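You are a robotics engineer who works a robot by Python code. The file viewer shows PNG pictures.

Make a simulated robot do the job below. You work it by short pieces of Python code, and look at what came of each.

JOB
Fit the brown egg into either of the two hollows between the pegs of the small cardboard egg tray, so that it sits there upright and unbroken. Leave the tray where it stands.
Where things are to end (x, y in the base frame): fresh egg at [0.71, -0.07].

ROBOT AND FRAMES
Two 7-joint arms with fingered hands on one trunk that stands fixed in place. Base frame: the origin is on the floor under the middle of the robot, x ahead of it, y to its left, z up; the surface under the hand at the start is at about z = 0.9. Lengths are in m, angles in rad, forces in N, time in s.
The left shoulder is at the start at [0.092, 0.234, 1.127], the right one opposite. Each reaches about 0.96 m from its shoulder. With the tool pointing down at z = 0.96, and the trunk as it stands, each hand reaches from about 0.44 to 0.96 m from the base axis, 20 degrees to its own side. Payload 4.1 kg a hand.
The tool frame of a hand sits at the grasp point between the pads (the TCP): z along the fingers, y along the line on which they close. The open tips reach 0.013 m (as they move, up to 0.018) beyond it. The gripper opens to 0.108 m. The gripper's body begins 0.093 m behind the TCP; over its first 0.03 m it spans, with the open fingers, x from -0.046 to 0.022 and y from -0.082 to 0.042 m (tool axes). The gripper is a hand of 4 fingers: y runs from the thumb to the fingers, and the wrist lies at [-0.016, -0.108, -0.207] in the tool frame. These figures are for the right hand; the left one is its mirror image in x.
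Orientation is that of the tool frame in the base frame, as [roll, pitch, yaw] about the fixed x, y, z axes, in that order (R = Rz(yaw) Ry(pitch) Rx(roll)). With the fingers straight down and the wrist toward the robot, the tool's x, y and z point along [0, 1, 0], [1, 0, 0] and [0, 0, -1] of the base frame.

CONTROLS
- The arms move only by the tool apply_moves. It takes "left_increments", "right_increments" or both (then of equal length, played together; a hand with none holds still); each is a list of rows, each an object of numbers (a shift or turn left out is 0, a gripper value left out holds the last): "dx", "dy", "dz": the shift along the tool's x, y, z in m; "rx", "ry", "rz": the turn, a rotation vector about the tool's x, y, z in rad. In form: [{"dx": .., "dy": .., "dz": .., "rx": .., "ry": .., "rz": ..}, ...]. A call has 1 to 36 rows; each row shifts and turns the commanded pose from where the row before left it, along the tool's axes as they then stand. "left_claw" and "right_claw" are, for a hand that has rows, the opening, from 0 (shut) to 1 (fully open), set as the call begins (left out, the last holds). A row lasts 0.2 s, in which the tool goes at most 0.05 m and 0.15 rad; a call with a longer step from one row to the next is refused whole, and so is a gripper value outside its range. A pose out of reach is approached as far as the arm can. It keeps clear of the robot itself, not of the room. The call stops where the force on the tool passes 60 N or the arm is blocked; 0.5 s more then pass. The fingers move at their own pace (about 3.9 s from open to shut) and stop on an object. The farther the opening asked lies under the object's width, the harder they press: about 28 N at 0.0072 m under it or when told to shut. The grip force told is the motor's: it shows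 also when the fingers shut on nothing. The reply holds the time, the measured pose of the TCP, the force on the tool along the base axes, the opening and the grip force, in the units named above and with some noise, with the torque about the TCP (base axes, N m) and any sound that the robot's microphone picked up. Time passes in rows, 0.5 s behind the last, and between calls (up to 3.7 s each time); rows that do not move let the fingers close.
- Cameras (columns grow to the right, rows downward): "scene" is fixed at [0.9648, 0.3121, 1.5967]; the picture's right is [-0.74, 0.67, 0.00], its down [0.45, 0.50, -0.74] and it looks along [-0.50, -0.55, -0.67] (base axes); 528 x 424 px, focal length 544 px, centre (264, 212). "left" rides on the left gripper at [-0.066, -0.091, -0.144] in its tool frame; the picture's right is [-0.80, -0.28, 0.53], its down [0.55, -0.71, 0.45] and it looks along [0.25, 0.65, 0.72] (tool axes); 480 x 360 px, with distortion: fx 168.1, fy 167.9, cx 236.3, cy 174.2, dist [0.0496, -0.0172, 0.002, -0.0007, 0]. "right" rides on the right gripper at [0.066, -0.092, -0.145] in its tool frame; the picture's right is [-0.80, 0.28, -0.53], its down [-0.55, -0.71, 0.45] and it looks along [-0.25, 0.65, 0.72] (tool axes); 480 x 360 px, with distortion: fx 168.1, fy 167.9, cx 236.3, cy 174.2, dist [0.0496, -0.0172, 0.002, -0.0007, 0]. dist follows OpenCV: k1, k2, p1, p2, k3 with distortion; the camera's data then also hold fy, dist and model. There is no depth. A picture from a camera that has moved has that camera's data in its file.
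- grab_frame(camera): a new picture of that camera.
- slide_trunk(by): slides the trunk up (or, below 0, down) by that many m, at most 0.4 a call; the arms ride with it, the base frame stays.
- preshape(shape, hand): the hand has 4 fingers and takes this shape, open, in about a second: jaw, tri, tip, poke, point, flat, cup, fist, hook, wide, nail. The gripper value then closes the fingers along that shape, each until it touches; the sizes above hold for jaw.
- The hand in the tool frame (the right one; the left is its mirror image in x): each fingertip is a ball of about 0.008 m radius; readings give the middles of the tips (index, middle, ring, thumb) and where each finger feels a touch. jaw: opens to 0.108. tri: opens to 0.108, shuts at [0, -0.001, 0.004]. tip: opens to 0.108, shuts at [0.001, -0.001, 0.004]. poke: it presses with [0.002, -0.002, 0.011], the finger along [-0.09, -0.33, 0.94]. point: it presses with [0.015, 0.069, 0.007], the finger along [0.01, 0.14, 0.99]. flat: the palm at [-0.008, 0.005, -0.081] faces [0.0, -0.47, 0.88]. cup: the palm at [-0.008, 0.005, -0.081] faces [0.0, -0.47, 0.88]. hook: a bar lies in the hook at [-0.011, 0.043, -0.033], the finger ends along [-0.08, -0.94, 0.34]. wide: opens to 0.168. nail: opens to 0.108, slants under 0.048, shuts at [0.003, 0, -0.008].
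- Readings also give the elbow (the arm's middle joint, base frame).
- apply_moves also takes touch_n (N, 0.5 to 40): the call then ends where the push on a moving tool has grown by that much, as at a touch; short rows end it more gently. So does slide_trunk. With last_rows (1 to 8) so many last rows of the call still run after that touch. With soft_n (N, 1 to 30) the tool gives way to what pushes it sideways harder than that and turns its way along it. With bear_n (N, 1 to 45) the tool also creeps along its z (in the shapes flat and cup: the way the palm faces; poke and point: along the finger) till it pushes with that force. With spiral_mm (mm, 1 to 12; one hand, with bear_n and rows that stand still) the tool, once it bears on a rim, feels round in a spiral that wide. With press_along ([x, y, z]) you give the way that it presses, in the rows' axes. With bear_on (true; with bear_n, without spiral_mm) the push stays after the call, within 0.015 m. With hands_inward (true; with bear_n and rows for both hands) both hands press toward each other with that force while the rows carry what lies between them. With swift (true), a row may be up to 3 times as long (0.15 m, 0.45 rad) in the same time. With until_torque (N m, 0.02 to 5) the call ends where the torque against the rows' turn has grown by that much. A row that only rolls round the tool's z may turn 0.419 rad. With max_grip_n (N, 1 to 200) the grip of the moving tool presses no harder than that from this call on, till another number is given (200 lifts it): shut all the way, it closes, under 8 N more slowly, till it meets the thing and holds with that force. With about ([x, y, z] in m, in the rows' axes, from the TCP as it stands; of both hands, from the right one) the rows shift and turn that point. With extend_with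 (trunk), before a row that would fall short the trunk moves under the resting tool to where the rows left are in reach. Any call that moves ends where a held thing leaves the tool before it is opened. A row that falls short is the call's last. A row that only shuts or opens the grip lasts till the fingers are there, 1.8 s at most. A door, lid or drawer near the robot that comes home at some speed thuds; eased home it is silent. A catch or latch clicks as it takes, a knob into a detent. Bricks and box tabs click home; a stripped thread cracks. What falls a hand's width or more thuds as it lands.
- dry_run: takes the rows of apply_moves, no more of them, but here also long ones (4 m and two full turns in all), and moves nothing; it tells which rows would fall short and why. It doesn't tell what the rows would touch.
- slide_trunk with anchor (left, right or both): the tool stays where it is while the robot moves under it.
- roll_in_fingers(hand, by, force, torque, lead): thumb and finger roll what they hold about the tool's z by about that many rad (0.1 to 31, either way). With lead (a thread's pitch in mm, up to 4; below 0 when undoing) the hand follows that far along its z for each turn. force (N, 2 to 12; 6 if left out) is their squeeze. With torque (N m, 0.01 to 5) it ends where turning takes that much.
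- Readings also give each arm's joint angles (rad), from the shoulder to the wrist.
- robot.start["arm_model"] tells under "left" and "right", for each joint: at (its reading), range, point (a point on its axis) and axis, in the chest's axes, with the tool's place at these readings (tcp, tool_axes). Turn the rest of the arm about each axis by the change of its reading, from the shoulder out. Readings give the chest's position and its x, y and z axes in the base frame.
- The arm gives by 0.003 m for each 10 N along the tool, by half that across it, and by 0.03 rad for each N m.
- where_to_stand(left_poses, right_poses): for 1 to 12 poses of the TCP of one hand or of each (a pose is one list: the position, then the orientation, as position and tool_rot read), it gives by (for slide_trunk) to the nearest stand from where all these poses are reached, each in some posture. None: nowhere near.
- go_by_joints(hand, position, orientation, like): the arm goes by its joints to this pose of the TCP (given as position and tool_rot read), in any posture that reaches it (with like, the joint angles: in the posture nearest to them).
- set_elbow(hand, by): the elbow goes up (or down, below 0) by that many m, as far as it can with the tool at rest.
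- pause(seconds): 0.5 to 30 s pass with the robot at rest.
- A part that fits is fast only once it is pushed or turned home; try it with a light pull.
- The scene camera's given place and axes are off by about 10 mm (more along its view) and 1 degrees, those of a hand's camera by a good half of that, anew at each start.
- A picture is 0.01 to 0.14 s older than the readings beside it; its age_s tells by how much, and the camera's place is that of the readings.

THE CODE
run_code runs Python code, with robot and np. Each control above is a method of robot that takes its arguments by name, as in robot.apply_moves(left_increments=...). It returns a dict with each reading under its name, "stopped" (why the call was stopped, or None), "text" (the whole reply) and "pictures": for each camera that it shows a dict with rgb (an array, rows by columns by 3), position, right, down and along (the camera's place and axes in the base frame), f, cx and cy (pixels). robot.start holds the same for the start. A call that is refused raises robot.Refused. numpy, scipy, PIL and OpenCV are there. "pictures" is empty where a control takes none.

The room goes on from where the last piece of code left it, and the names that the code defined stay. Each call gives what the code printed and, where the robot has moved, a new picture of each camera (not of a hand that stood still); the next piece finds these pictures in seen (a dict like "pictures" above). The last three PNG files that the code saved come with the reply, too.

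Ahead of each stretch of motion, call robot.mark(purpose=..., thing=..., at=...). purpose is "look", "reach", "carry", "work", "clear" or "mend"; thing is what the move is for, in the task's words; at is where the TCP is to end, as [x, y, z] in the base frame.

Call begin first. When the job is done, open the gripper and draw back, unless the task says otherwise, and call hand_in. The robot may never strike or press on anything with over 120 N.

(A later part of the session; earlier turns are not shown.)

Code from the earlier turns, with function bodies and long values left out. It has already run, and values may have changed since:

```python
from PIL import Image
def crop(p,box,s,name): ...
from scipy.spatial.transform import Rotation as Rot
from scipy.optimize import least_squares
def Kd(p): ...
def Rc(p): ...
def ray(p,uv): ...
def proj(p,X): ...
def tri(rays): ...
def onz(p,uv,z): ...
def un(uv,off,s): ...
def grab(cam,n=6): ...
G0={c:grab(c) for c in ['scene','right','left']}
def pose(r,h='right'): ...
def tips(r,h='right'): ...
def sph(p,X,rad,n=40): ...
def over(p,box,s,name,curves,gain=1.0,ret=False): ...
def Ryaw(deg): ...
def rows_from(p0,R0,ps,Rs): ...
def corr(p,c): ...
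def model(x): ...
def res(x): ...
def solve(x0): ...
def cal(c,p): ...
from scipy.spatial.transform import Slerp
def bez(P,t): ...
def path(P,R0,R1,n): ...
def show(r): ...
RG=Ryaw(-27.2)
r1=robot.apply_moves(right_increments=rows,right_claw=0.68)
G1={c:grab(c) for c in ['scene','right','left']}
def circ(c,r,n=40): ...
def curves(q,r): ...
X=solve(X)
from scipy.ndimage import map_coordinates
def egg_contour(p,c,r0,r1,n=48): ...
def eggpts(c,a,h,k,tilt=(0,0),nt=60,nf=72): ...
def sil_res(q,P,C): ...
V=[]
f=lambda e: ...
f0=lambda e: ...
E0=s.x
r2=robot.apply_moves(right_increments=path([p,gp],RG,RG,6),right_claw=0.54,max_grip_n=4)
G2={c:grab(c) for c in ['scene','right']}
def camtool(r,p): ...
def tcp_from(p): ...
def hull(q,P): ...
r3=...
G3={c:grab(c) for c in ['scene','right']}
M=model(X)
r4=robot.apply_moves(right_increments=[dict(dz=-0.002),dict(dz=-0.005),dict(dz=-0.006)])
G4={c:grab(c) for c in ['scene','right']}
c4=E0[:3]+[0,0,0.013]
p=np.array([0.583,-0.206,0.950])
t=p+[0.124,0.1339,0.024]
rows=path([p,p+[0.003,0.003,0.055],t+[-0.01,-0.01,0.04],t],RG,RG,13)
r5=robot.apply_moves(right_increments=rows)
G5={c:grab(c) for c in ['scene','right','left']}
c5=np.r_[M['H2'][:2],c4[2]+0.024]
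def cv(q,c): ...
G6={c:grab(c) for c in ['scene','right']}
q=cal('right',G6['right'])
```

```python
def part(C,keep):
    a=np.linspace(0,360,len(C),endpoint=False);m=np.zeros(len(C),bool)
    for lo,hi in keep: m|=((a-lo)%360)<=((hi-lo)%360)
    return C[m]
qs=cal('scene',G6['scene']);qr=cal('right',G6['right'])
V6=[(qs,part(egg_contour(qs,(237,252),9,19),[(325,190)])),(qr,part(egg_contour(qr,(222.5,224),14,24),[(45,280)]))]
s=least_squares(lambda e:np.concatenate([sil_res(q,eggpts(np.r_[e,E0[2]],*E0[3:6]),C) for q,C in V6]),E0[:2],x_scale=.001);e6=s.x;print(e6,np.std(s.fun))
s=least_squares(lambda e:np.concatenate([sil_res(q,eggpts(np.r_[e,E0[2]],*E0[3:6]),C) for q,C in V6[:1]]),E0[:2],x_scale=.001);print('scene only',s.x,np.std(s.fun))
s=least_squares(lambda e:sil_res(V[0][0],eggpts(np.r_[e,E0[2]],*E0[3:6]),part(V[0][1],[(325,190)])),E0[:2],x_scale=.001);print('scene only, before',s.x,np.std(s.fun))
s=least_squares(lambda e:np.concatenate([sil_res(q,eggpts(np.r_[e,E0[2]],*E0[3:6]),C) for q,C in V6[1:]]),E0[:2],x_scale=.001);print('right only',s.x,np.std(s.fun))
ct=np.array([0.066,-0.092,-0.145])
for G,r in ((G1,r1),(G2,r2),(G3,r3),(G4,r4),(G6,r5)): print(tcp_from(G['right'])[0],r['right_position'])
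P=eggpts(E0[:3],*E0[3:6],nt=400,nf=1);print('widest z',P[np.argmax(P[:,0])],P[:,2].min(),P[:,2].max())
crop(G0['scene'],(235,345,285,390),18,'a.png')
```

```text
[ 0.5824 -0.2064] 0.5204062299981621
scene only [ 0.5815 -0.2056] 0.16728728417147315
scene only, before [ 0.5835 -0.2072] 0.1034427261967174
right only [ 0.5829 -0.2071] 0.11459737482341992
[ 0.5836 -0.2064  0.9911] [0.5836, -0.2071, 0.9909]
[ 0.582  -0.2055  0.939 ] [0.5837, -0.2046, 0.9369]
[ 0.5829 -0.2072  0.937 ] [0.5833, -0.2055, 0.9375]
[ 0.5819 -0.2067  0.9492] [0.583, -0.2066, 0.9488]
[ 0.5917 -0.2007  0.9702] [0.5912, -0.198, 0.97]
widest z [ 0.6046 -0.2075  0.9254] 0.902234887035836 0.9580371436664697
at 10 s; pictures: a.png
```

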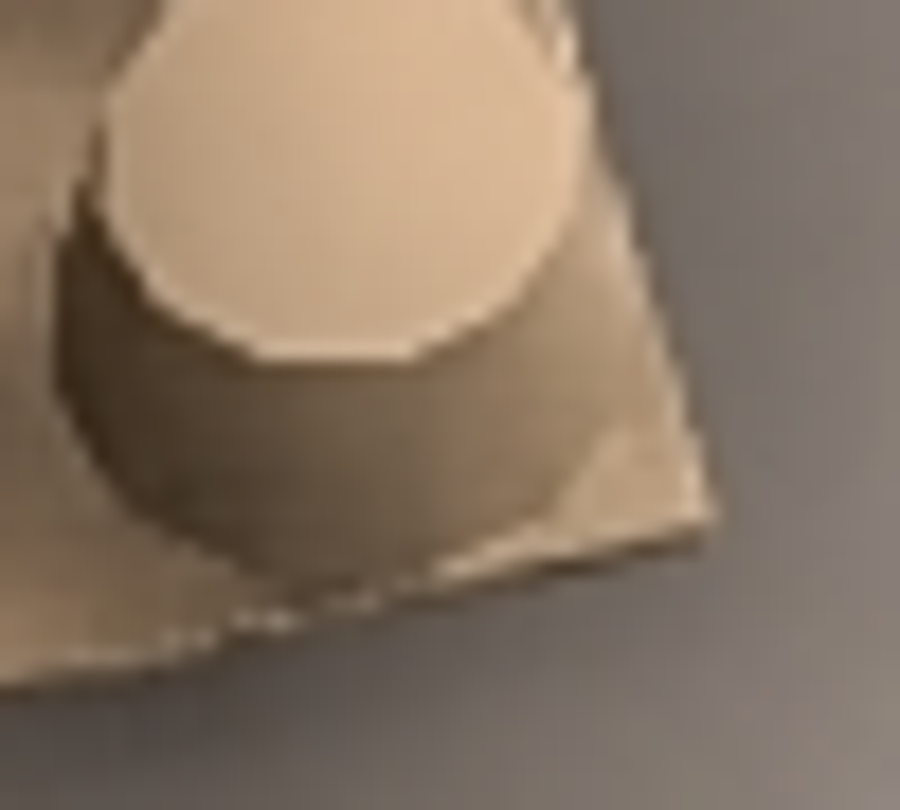

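```python
RT=Ryaw(-27.2)@Rot.from_rotvec([-0.175,0,0]).as_matrix()
gT=np.array([-0.0005,-0.0012,0.0037])
ec=np.array([0.5815,-0.2061,0.926])
gp2=ec-RT@gT;print(gp2)
p=np.array([0.5914,-0.1993,0.970])
sx=[.1,.35,.65,.88,1,1,1,1,1,1,1]
zs=[.971,.973,.973,.971,.967,.960,.952,.944,.937,.932,gp2[2]]
ps=[np.r_[p[:2]+(gp2-p)[:2]*a,z] for a,z in zip(sx,zs)]
Rs=Slerp([0,1],Rot.from_matrix([RG,RT]))([.03,.12,.27,.45,.63,.8,.93,1,1,1,1]).as_matrix()
EP=eggpts(np.r_[ec[:2],0.9295],.0213,.029,.16)
for i,(a,R) in enumerate(zip(ps,Rs)):
    o=min(0.06,0.016+0.027*0.2*(i+1));y=o/2+.008
    T=a+np.array([[.009,y-.001,.004],[-.01,y-.001,.004],[-.002,-y-.001,.003]])@R.T
    print(i,[round(np.linalg.norm(EP-t,axis=1).min()-.008,4) for t in T])
rows=rows_from(p,RG,ps,Rs)
d=robot.dry_run(right_increments=rows+rows_from(gp2,RT,[gp2+[0,0,.05],gp2+[.124,.134,.05],gp2+[.124,.134,.004]],[RT]*3));print(d['text'])
if d['text'].startswith('every'):
    robot.mark(purpose='mend',thing='brown egg',at=gp2.tolist())
    r7=robot.apply_moves(right_increments=rows,right_claw=0.56);show(r7)
    G7={c:grab(c) for c in ['scene','right']}
    print(tcp_from(G7['right'])[0])
    c7=np.r_[ec[:2],E0[2]]
    q=cal('scene',G7['scene']);over(q,(190,205,280,285),11,'a.png',[hull(q,eggpts(c7,*E0[3:6]))]+[sph(q,t,.008) for t in tips(r7)[[0,1,3]]],1.3)
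    q=cal('right',G7['right']);over(q,(195,160,290,270),9,'b.png',[hull(q,eggpts(c7,*E0[3:6]))],1.4)
```

```text
[ 0.5822 -0.2059  0.9299]
0 [np.float64(0.0153), np.float64(0.0105), np.float64(0.0069)]
1 [np.float64(0.0166), np.float64(0.0133), np.float64(0.0099)]
2 [np.float64(0.0167), np.float64(0.015), np.float64(0.0116)]
3 [np.float64(0.0164), np.float64(0.0158), np.float64(0.0121)]
4 [np.float64(0.0157), np.float64(0.0157), np.float64(0.0113)]
5 [np.float64(0.0144), np.float64(0.0144), np.float64(0.0092)]
6 [np.float64(0.0132), np.float64(0.0133), np.float64(0.0079)]
7 [np.float64(0.0128), np.float64(0.0128), np.float64(0.0082)]
8 [np.float64(0.0111), np.float64(0.0111), np.float64(0.0079)]
9 [np.float64(0.0101), np.float64(0.0101), np.float64(0.0079)]
10 [np.float64(0.0098), np.float64(0.0098), np.float64(0.0081)]
every row is in reach
right fingertips at the last pose, as now bent (base frame): [[0.718, -0.068, 0.931], [0.709, -0.085, 0.932], [0.677, -0.087, 0.991], [0.694, -0.066, 0.929]]
time: 12.1
right_position: [0.5807, -0.2048, 0.9301]
right_tool_rot: [2.967, -0.002, 1.098]
right_ft_force: [-0.5, 0.5, -0.1]
right_torque: [0.01, 0.0, 0.0]
right_opening: 0.0584
right_gripper_force: 0.0
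right_shape: tri
right_fingertips: [[0.0095, 0.0372, 0.0052], [-0.0103, 0.0383, 0.0043], [-0.0272, -0.0074, -0.0586], [-0.0035, -0.038, 0.0035]]
right_joint angles: [1.328, 1.056, -1.089, 2.138, -2.304, 1.803, -1.438]
right_elbow: [0.3843, -0.485, 1.1432]
right joints allow a turn about the tool's z of: [4.712, -1.222]
trunk travel left (down, up): [-0.615, 0.325] 
stopped None
[ 0.581  -0.206   0.9309]
at 12 s; pictures: scene, right, a.png, b.png
```

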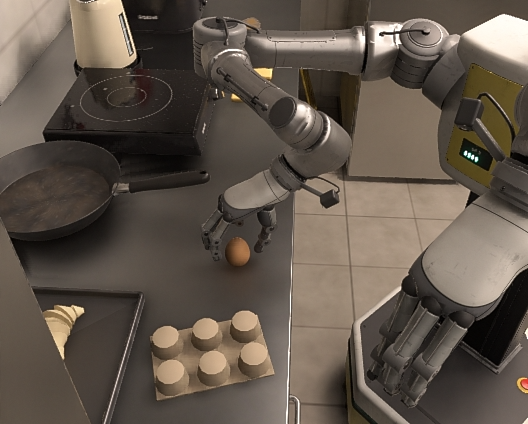

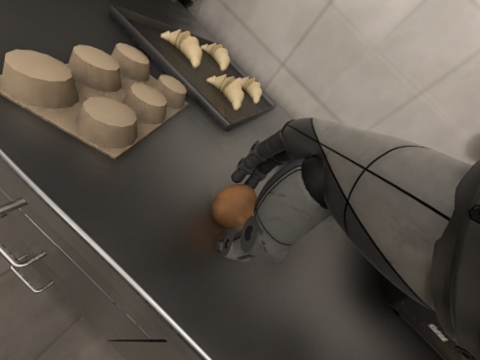

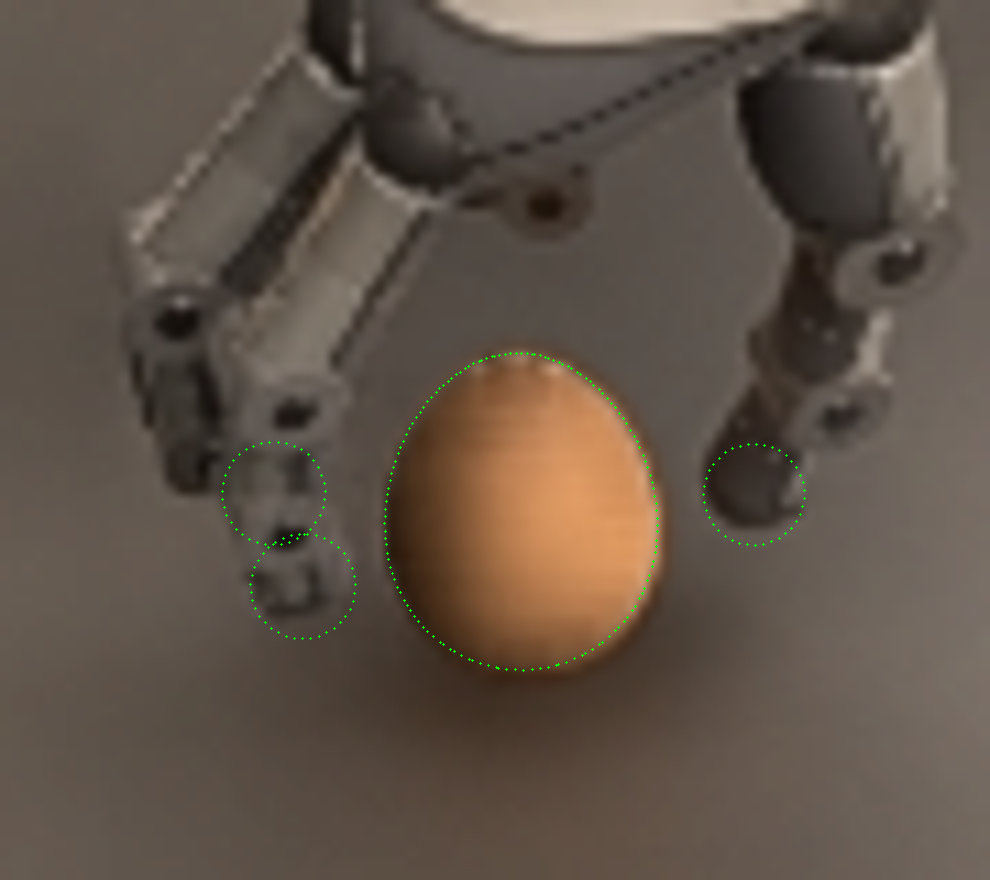

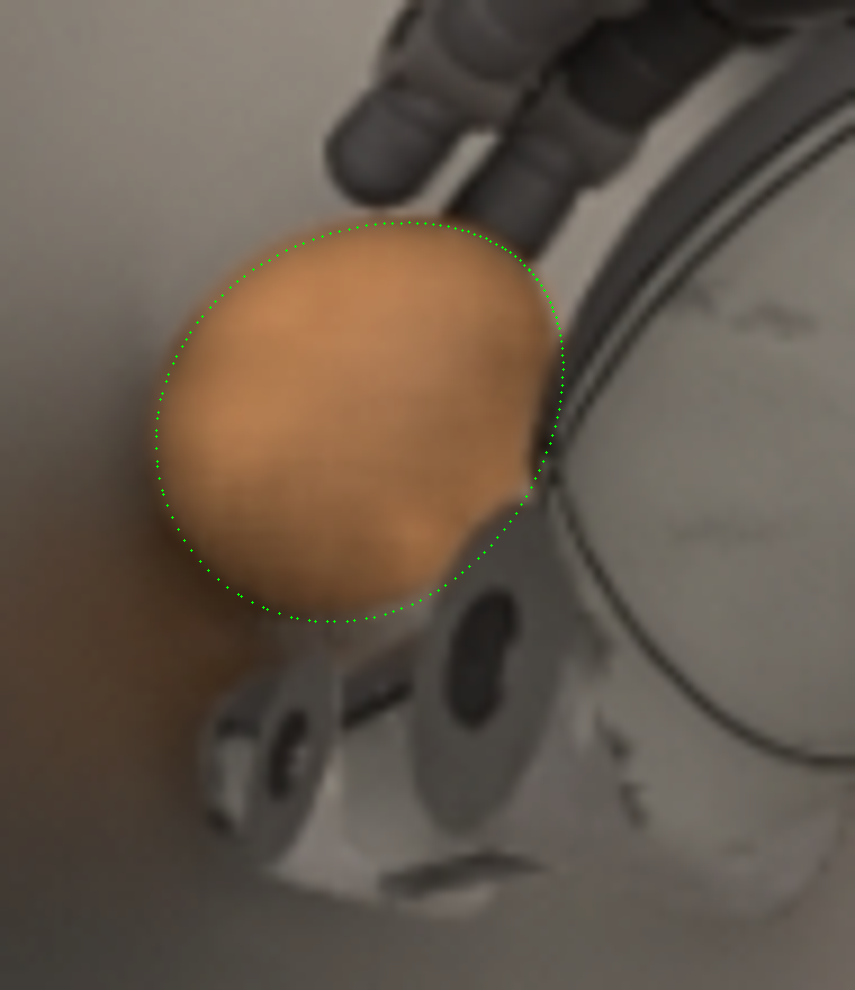

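```python
robot.mark(purpose='mend',thing='brown egg',at=[0.582,-0.206,0.929])
r8=robot.apply_moves(right_increments=[dict(dy=0.0011,dz=0.0014),dict(dx=0),dict(dx=0),dict(dx=0),dict(dx=0)],right_claw=0.0,max_grip_n=6.5);show(r8)
G8={c:grab(c) for c in ['scene','right']}
print(tcp_from(G8['right'])[0])
def touches(r):
    p,R=pose(r)
    for t,f in zip(r['right_touch'],r['right_fingertips']):
        try:
            t=np.array(t,float);n=R@(t-f);print(p+R@t,'tip',p+R@np.array(f),'normal tilt',np.degrees(np.arcsin(n[2]/np.linalg.norm(n))))
        except Exception as e: pass
touches(r8)
q=cal('scene',G8['scene']);over(q,(190,205,280,285),11,'a.png',[hull(q,eggpts(c7,*E0[3:6]))],1.3)
q=cal('right',G8['right']);over(q,(195,160,290,270),9,'b.png',[hull(q,eggpts(c7,*E0[3:6]))],1.4)
```

```text
time: 13.6
right_position: [0.583, -0.2057, 0.9291]
right_tool_rot: [2.967, -0.002, 1.098]
right_ft_force: [-0.4, -0.2, 0.2]
right_mean force: [0.1, -0.33, 0.01]
right_torque: [-0.03, -0.01, 0.0]
right_opening: 0.0339
right_gripper_force: 4.9
right_shape: tri
right_fingertips: [[0.0097, 0.0236, 0.0054], [-0.0099, 0.0226, 0.0042], [-0.0265, -0.0066, -0.0596], [-0.002, -0.0278, 0.0032]]
right_touch: [[0.0079, 0.0179, 0.0056], [-0.0071, 0.0166, 0.0039], -, [-0.0004, -0.0212, 0.0027]]
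right_joint angles: [1.326, 1.056, -1.091, 2.135, -2.307, 1.798, -1.442]
right_elbow: [0.3843, -0.485, 1.1432]
right joints allow a turn about the tool's z of: [4.712, -1.222]
trunk travel left (down, up): [-0.615, 0.325] 
stopped None
[ 0.582  -0.206   0.9293]
[ 0.6032 -0.2071  0.9267] tip [ 0.6089 -0.2081  0.9279] normal tilt -11.483446676912488
[ 0.5949 -0.2198  0.9281] tip [ 0.599  -0.225   0.9289] normal tilt -6.420776811761304
[ 0.5647 -0.1968  0.9228] tip [ 0.5582 -0.1953  0.9211] normal tilt 13.95388761573969
at 14 s; pictures: scene, right, a.png, b.png
```

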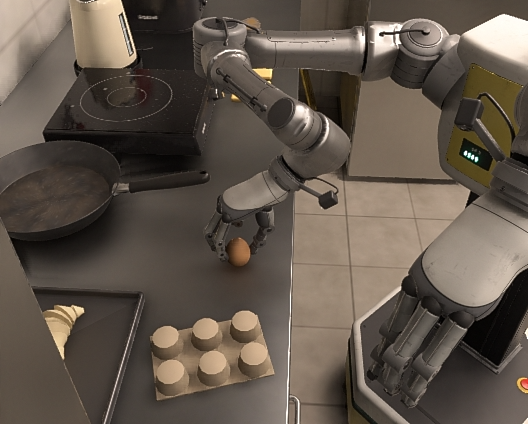

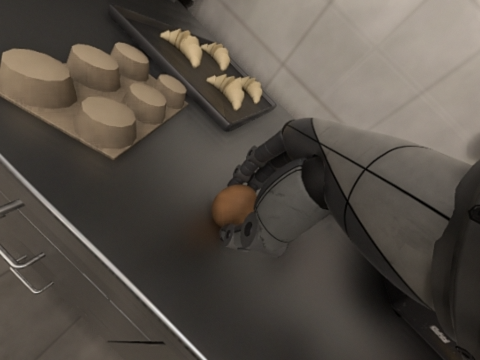

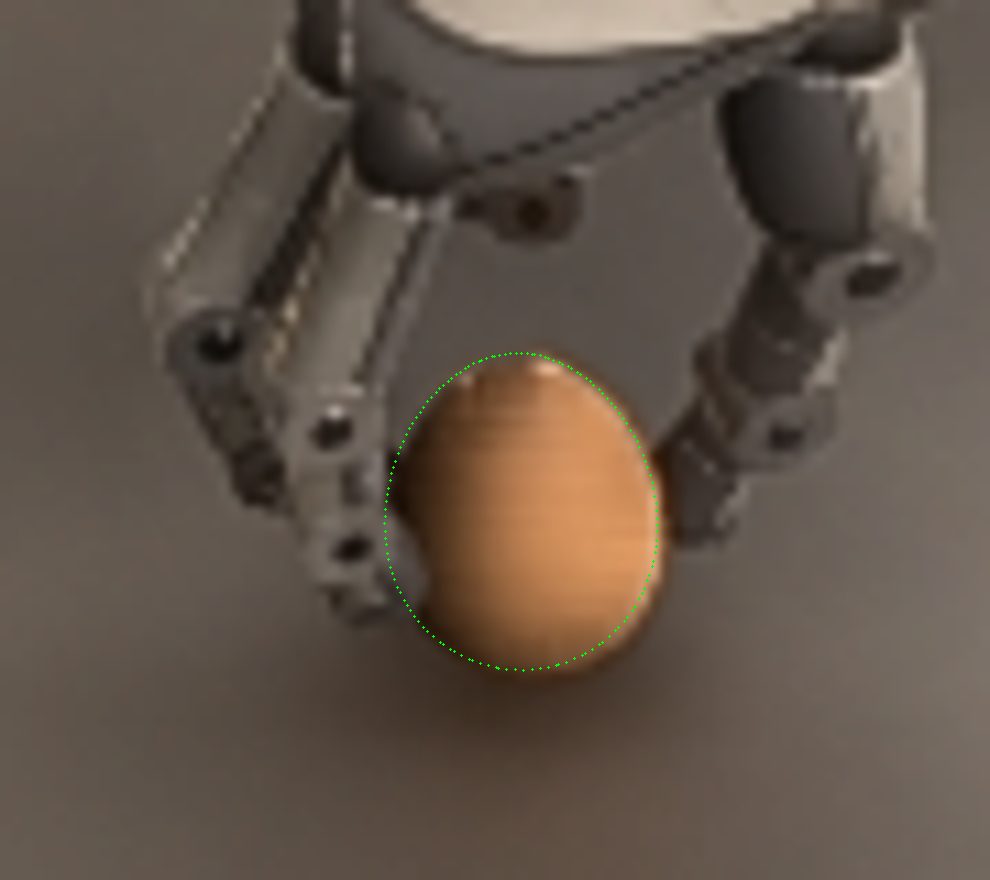

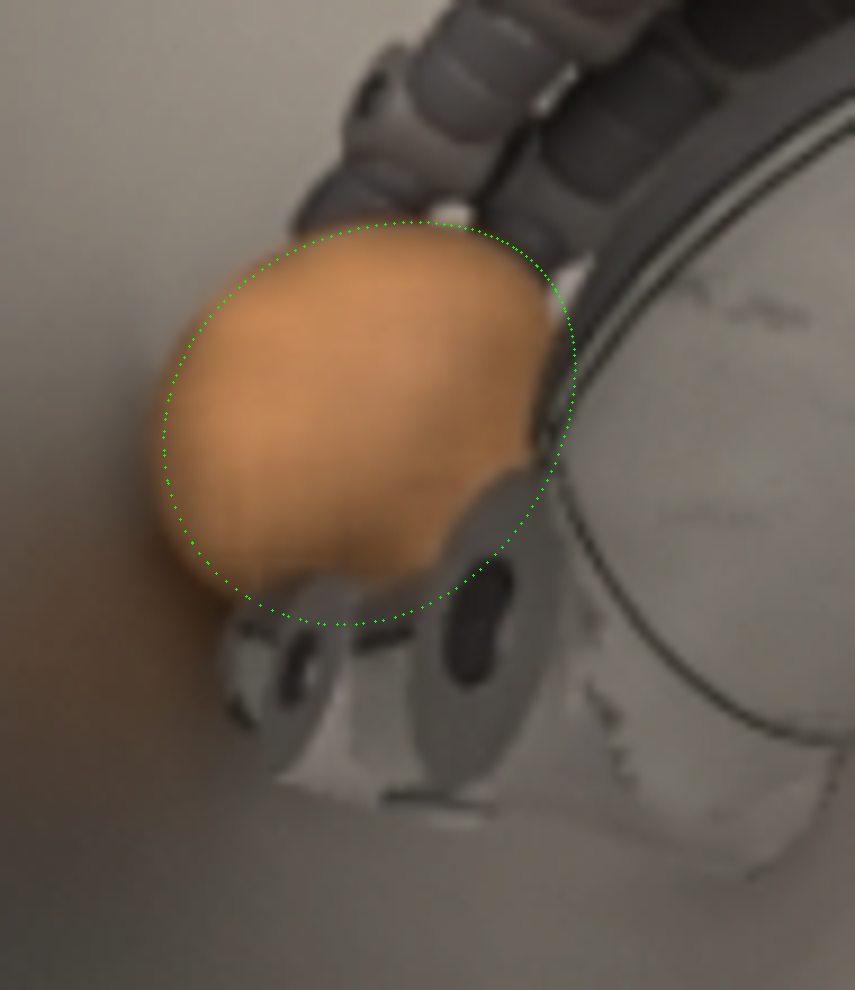

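```python
robot.mark(purpose='carry',thing='brown egg',at=[0.707,-0.072,0.935])
r9=robot.apply_moves(right_increments=rows_from(np.zeros(3),RT,[np.array([0,0,z]) for z in (.0005,.002,.0035,.005,.006)],[RT]*5));show(r9)
G9={c:grab(c) for c in ['scene','right']}
print(tcp_from(G9['right'])[0]);touches(r9)
def edge(G): return part(egg_contour(G['right'],(234,206),17,27),[(130,300)])
def creep(A,B):
    a,b=edge(A),edge(B);print(np.round(np.linalg.norm(b-(234,206),axis=1)-np.linalg.norm(a-(234,206),axis=1),2))
creep(G8,G9)
c9=c7+[0,0,.006]
q=cal('scene',G9['scene']);over(q,(190,205,280,285),11,'a.png',[hull(q,eggpts(c9,*E0[3:6]))],1.3)
q=cal('right',G9['right']);over(q,(195,160,290,270),9,'b.png',[hull(q,eggpts(c9,*E0[3:6]))],1.4)
```

```text
time: 14.8
right_position: [0.5821, -0.2066, 0.9348]
right_tool_rot: [2.967, -0.003, 1.1]
right_ft_force: [-0.4, 1.0, -0.8]
right_torque: [-0.02, 0.04, 0.03]
right_opening: 0.0313
right_gripper_force: 4.5
right_shape: tri
right_fingertips: [[0.0088, 0.0236, 0.0055], [-0.0099, 0.0226, 0.0042], [-0.0268, -0.0056, -0.068], [-0.0022, -0.0271, 0.0033]]
right_touch: [[0.0075, 0.0186, 0.0052], [-0.0074, 0.0173, 0.0053], -, [0.0001, -0.0204, 0.0035]]
right_joint angles: [1.333, 1.063, -1.086, 2.133, -2.297, 1.798, -1.449]
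right_elbow: [0.384, -0.4856, 1.1446]
right joints allow a turn about the tool's z of: [4.887, -1.222]
trunk travel left (down, up): [-0.615, 0.325] 
stopped None
[ 0.5814 -0.2069  0.936 ]
[ 0.6026 -0.2086  0.9329] tip [ 0.6077 -0.2097  0.9335] normal tilt -6.401651131651725
[ 0.5948 -0.2213  0.9326] tip [ 0.5981 -0.2258  0.9346] normal tilt -19.562514897694673
[ 0.5648 -0.1977  0.9278] tip [ 0.5578 -0.1967  0.9268] normal tilt 7.898021058346345
[ 0.33 -0.37 -0.53  0.03 -0.2  -0.1  -0.04 -0.06  0.03  0.24  0.08  0.13  0.11  0.02 -0.02  0.07 -0.04  0.08  0.13 -0.03  0.01 -0.09 -0.19]
at 15 s; pictures: scene, right, a.png, b.png
```

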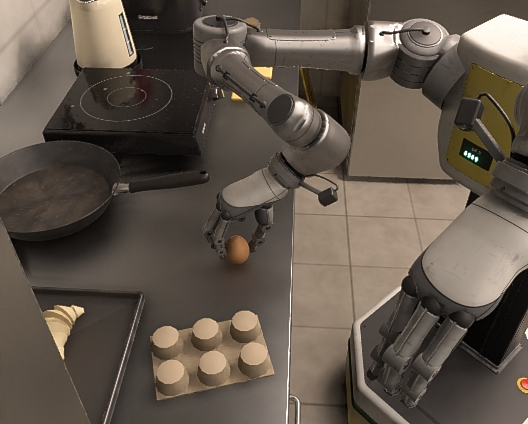

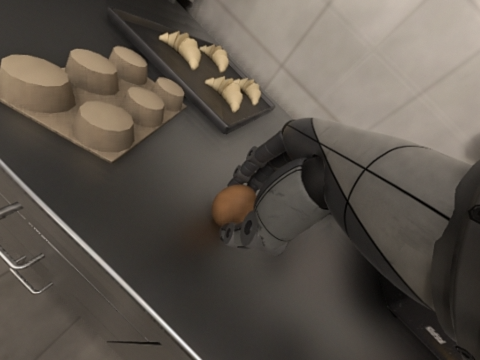

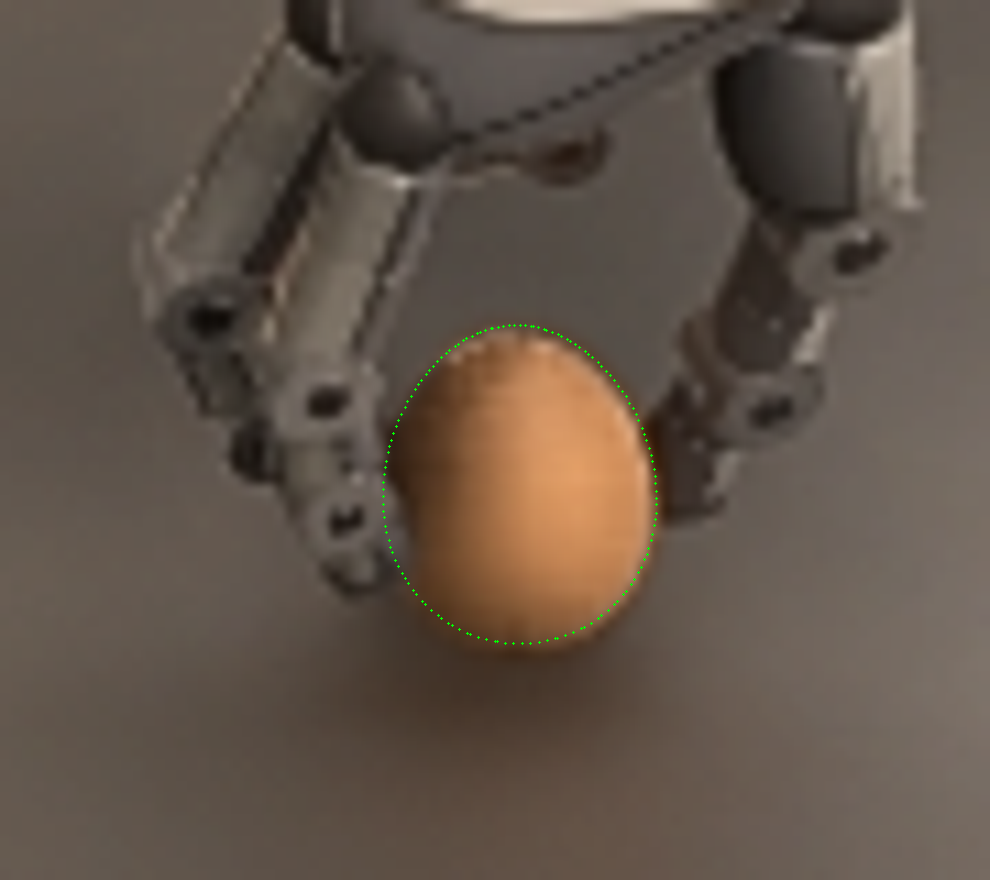

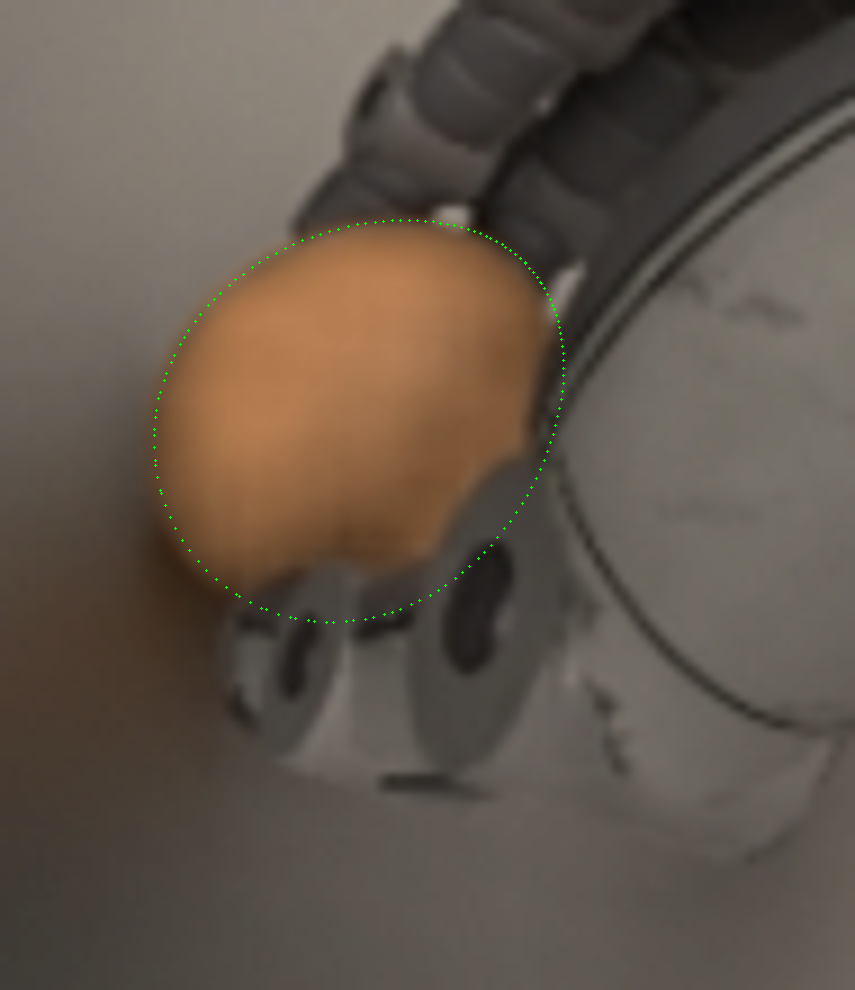

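```python
r10=robot.pause(seconds=1.5);show(r10)
G10={c:grab(c) for c in ['scene','right']}
touches(r10);creep(G9,G10)
ims=[over(cal('right',G['right']),(200,150,300,265),5,'',[],1.5,True) for G in (G8,G9,G10)]
ims2=[over(cal('scene',G['scene']),(190,185,290,280),5,'',[],1.4,True) for G in (G8,G9,G10)]
Image.fromarray(np.vstack([np.hstack(ims),np.hstack(ims2)])).save('a.png')
```

```text
time: 16.3
right_position: [0.582, -0.2064, 0.9347]
right_tool_rot: [2.967, -0.003, 1.1]
right_ft_force: [-0.1, -0.3, -2.1]
right_mean force: [0.08, 0.13, -0.61]
right_torque: [0.01, 0.03, -0.02]
right_opening: 0.0323
right_gripper_force: 4.5
right_shape: tri
right_fingertips: [[0.0099, 0.023, 0.0051], [-0.0099, 0.0226, 0.0042], [-0.0277, -0.0052, -0.069], [-0.0022, -0.0271, 0.0033]]
right_touch: [[0.008, 0.0181, 0.0043], [-0.0074, 0.0167, 0.0047], -, [-0.0007, -0.0206, 0.0034]]
right_joint angles: [1.333, 1.061, -1.086, 2.133, -2.297, 1.798, -1.449]
right_elbow: [0.384, -0.4856, 1.1446]
trunk travel left (down, up): [-0.615, 0.325] 
stopped None
[ 0.6022 -0.2077  0.9336] tip [ 0.6075 -0.2083  0.9337] normal tilt -0.7439813708868366
[ 0.594  -0.2208  0.933 ] tip [ 0.598  -0.2256  0.9345] normal tilt -13.585671142341582
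[ 0.5641 -0.1981  0.9278] tip [ 0.5577 -0.1965  0.9267] normal tilt 8.925628292468755
[ 0.32  0.31  0.75 -0.01  0.11  0.15  0.14  0.33  0.07  0.06  0.27  0.23  0.28  0.37  0.44  0.36  0.37  0.19  0.2   0.37  0.45  0.33  0.64]
at 16 s; pictures: scene, a.png
```

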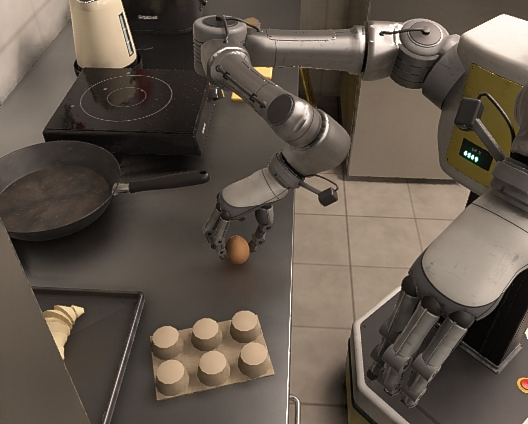

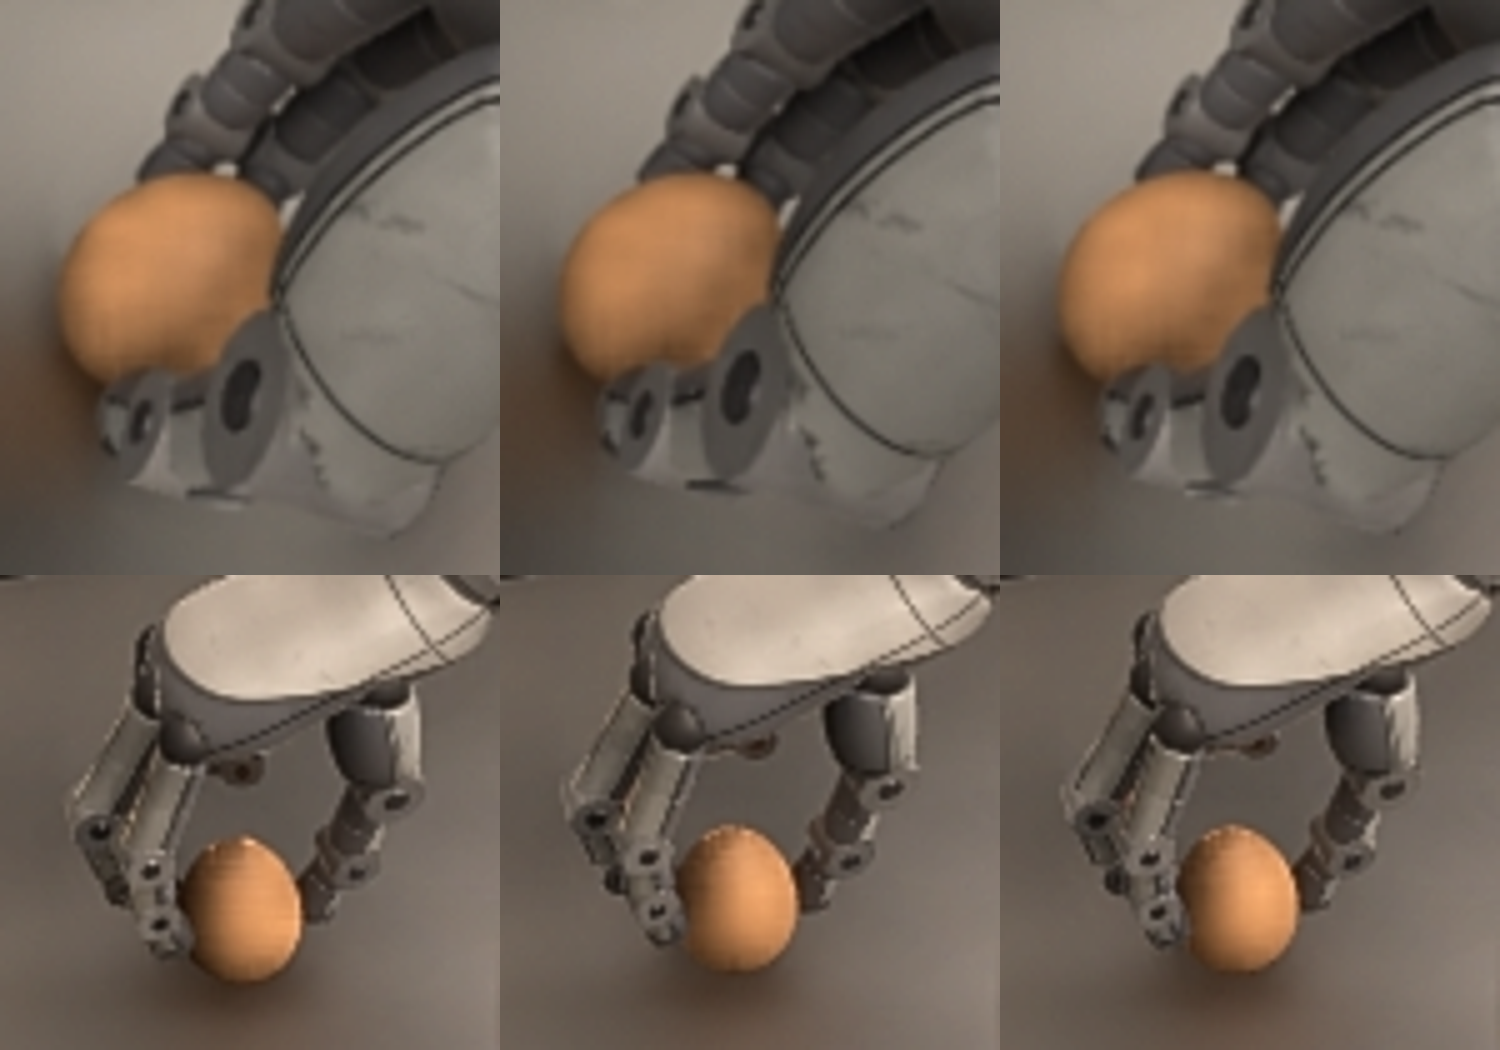

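```python
p=np.array([0.5818,-0.2066,0.935]);t=p+[0.1241,0.1334,0.030]
robot.mark(purpose='carry',thing='brown egg',at=[0.706,-0.073,0.936])
B=[p,p+[0.02,0.022,0.03],t+[-0.035,-0.038,0.015],t]
print([bez(B,a).round(3) for a in np.linspace(0,1,9)])
r11=robot.apply_moves(right_increments=path(B,RT,RT,16));show(r11)
G11={c:grab(c) for c in ['scene','right','left']}
print(tcp_from(G11['right'])[0])
c11=np.r_[M['H2'][:2],c9[2]+0.030]
q=cal('scene',G11['scene']);over(q,(170,280,290,400),8,'a.png',cv(q,c11),1.2)
q=cal('right',G11['right']);over(q,(150,140,290,280),7,'b.png',cv(q,c11),1.3)
q=cal('left',G11['left']);over(q,(365,100,480,215),8,'c.png',cv(q,c11),1.1)
```

```text
[array([ 0.582, -0.207,  0.935]), array([ 0.591, -0.196,  0.946]), array([ 0.605, -0.182,  0.954]), array([ 0.621, -0.165,  0.962]), array([ 0.638, -0.146,  0.967]), array([ 0.657, -0.126,  0.97 ]), array([ 0.675, -0.107,  0.971]), array([ 0.691, -0.089,  0.969]), array([ 0.706, -0.073,  0.965])]
time: 20.0
right_position: [0.7059, -0.0717, 0.9655]
right_tool_rot: [2.967, 0.004, 1.097]
right_ft_force: [0.6, 0.0, -0.5]
right_torque: [0.04, -0.03, -0.02]
right_opening: 0.0324
right_gripper_force: 6.5
right_shape: tri
right_fingertips: [[0.0097, 0.0237, 0.0048], [-0.0099, 0.0226, 0.0042], [-0.0267, -0.0048, -0.071], [-0.0022, -0.0271, 0.0033]]
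right_touch: [[0.008, 0.0181, 0.0051], [-0.0073, 0.0172, 0.0037], -, [0.0003, -0.0205, 0.0029]]
right_joint angles: [1.546, 0.667, -1.178, 1.553, -2.318, 1.721, -1.574]
right_elbow: [0.459, -0.3361, 1.1642]
right joints allow a turn about the tool's z of: [2.094, -1.222]
trunk travel left (down, up): [-0.615, 0.325] 
stopped None
[ 0.7065 -0.0723  0.9655]
at 20 s; pictures: scene, right, a.png, b.png, c.png
```

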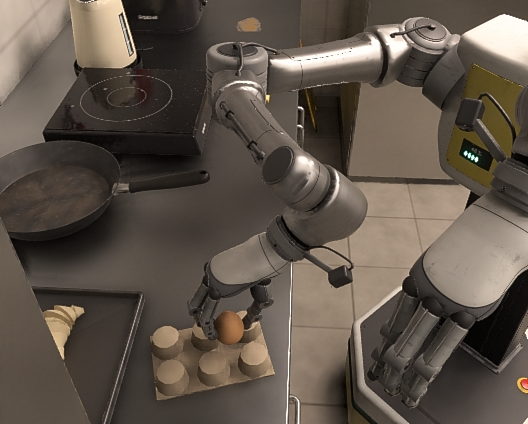

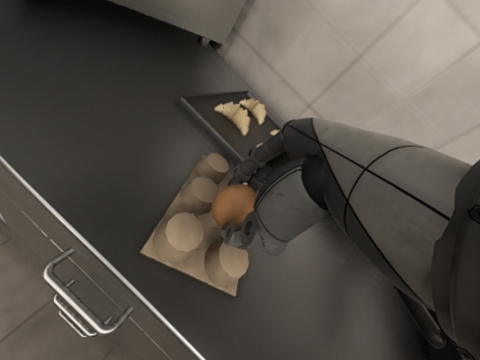

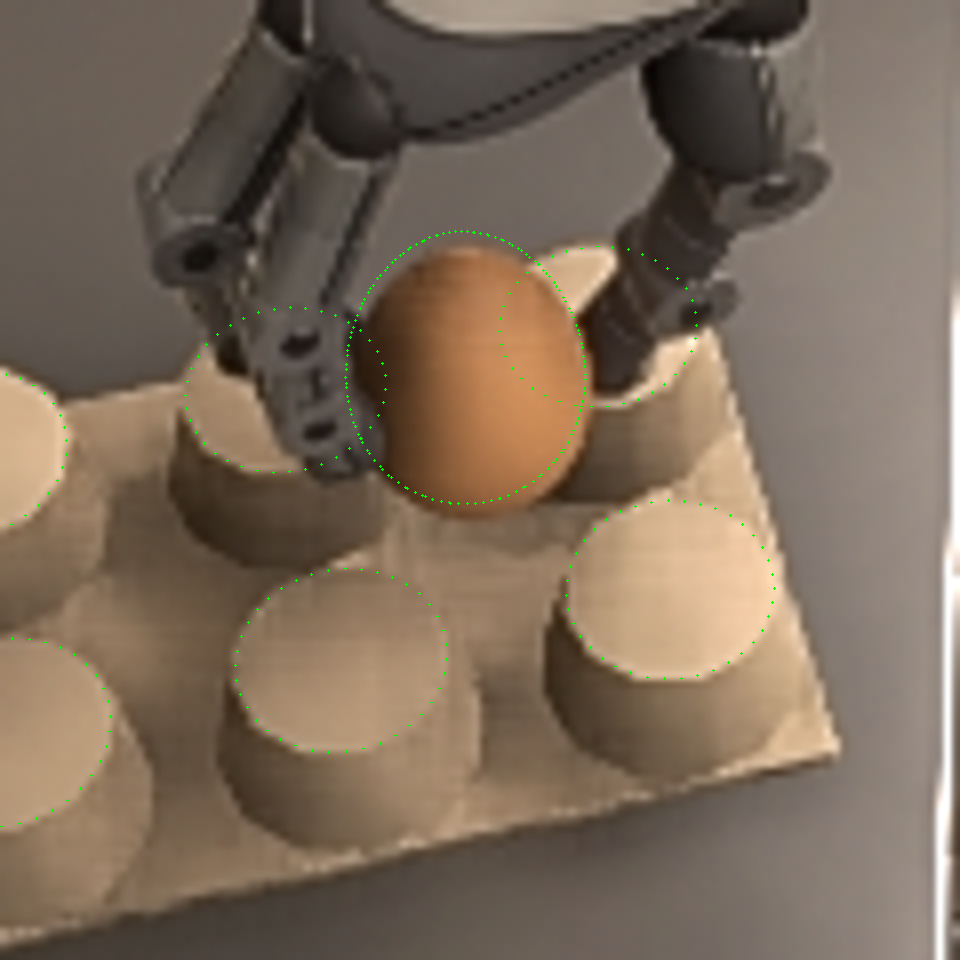

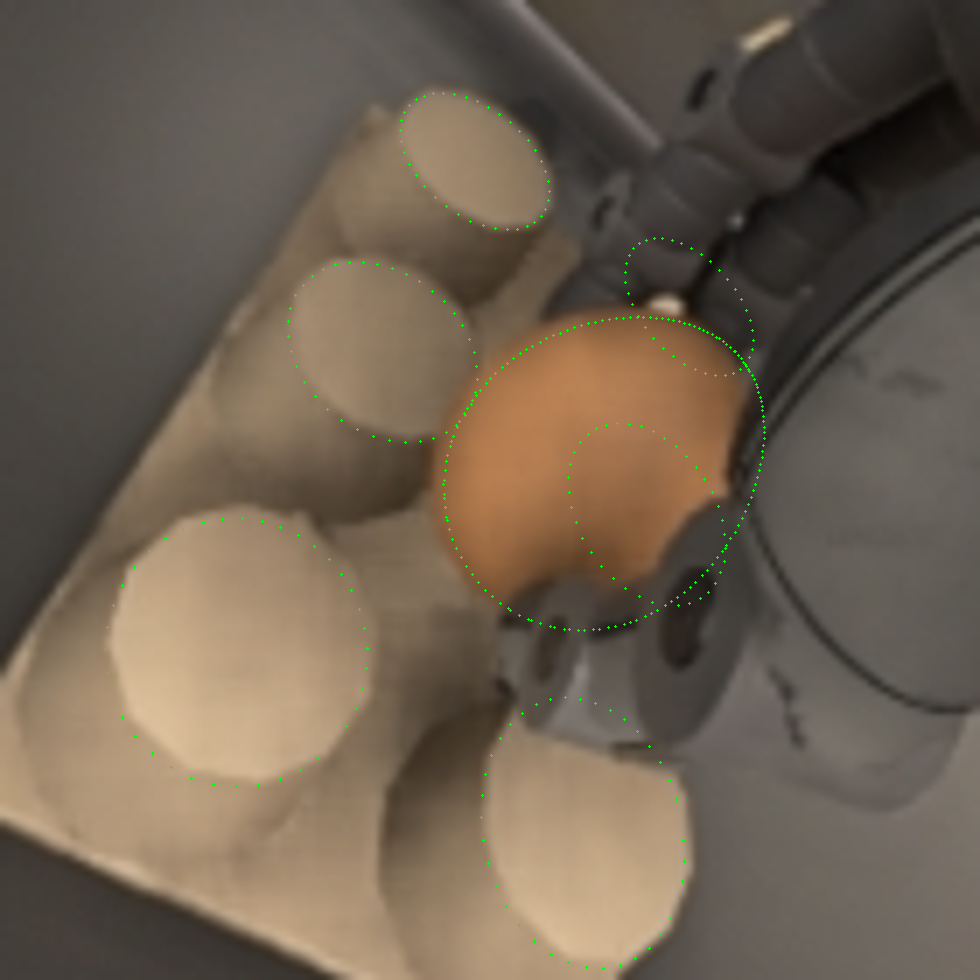

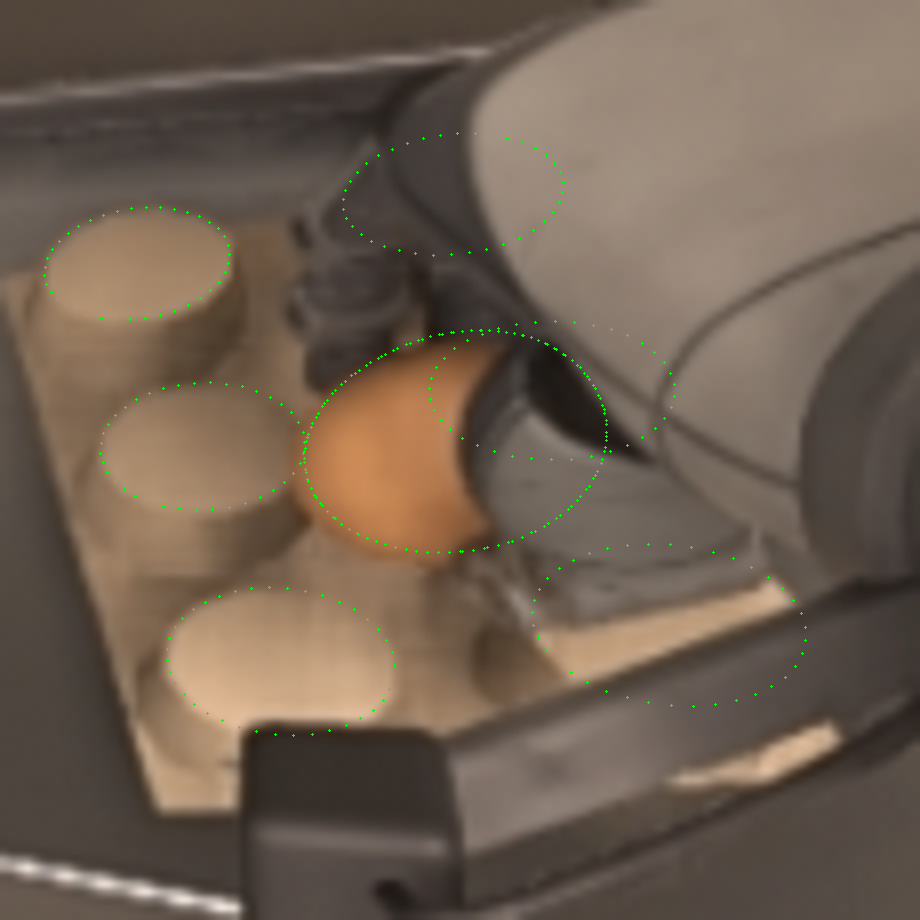

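```python
def peg_edges(q,k,keep,w=2.5):
    f=q['f32'].mean(2);C=proj(q,circ(M[k],.0187,49)[:-1]);c=C.mean(0);out=[]
    for u in C:
        d=(u-c)/np.linalg.norm(u-c);a=np.degrees(np.arctan2(d[1],d[0]))
        if not any(((a-lo)%360)<=((hi-lo)%360) for lo,hi in keep): continue
        rr=np.arange(-w,w,.05);s=map_coordinates(f,[u[1]+rr*d[1],u[0]+rr*d[0]],order=3);g=-np.gradient(s);i=np.argmax(g)
        if 2<i<len(rr)-3 and g[i]>0.25: out.append(u+rr[i]*d)
    return np.array(out)
def refit(q,spec):
    Es={k:peg_edges(q,k,v) for k,v in spec.items()}
    def sh(d): z=dict(q);z['position']=q['position']+d;return z
    s=least_squares(lambda d:np.r_[np.concatenate([sil_res(sh(d),circ(M[k],.0187),E) for k,E in Es.items() if len(E)])/0.5,d/0.0008],np.zeros(3),x_scale=.001,loss='soft_l1')
    print('shift',s.x,np.std(s.fun),{k:len(E) for k,E in Es.items()});return sh(s.x)
al=[(0,359.9)]
qs=refit(cal('scene',G11['scene']),dict(A1=al,B1=al,B2=al,B3=al))
qr=refit(cal('right',G11['right']),dict(B1=al,B2=[(80,10)],B3=al,A3=[(330,220)]))
ql=refit(cal('left',G11['left']),dict(B1=al,B2=[(30,330)],B3=[(130,30)]))
V11=[(qs,part(egg_contour(qs,(228,327.5),11,21),[(220,330),(10,130)])),(qr,part(egg_contour(qr,(234,206),17,27),[(130,300)])),(ql,part(egg_contour(ql,(417,156.5),10,19),[(80,280)]))]
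s=least_squares(lambda e:np.concatenate([sil_res(q,eggpts(e[:3],E0[3]*e[3],E0[4]*e[3],E0[5]),C) for q,C in V11]),np.r_[c11,1],x_scale=[.001]*3+[.02],loss='soft_l1',f_scale=.3)
e11=s.x;print(e11,np.std(s.fun),'offset',e11[:3]-c11, 'tray axes',RG.T@(e11[:3]-c11))
creep(G10,G11)
T=tips(r11)[[0,1,3]];print(T,(T-M['H2'])@RG)
ims=[over(q,b,6,'',[hull(q,eggpts(e11[:3],E0[3]*e11[3],E0[4]*e11[3],E0[5]))]+cv(q,c11)[1:],1.3,True) for q,b in ((qs,(193,295,263,385)),(qr,(195,170,265,260)),(ql,(380,115,450,205)))]
Image.fromarray(np.hstack(ims)).save('a.png')
```

```text
shift [-0.0009 -0.0019 -0.0026] 1.0078841728045165 {'A1': 46, 'B1': 47, 'B2': 43, 'B3': 46}
shift [-0.0006  0.0005 -0.0008] 0.6818517058423479 {'B1': 48, 'B2': 34, 'B3': 46, 'A3': 30}
shift [ 0.0011 -0.0007  0.    ] 0.5665114628325106 {'B1': 48, 'B2': 35, 'B3': 37}
[ 0.7059 -0.0703  0.9653  0.9867] 0.6296896042787808 offset [ 0.0004  0.0024 -0.0008] tray axes [ 0.0023 -0.0007  0.0008]
[-0.21 -0.06 -0.34 -0.07 -0.08  0.14  0.11  0.08  0.01  0.02  0.07 -0.07  0.21  0.09 -0.08  0.01  0.1   0.38  0.17  0.31  0.21  2.23  1.02]
[[ 0.7318 -0.0741  0.9649]
 [ 0.7218 -0.091   0.9653]
 [ 0.6816 -0.0618  0.9576]] [[ 0.0108  0.0241 -0.0369]
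 [-0.0088  0.0229 -0.0374]
 [-0.0012 -0.0262 -0.0296]]
at 20 s; pictures: a.png
```

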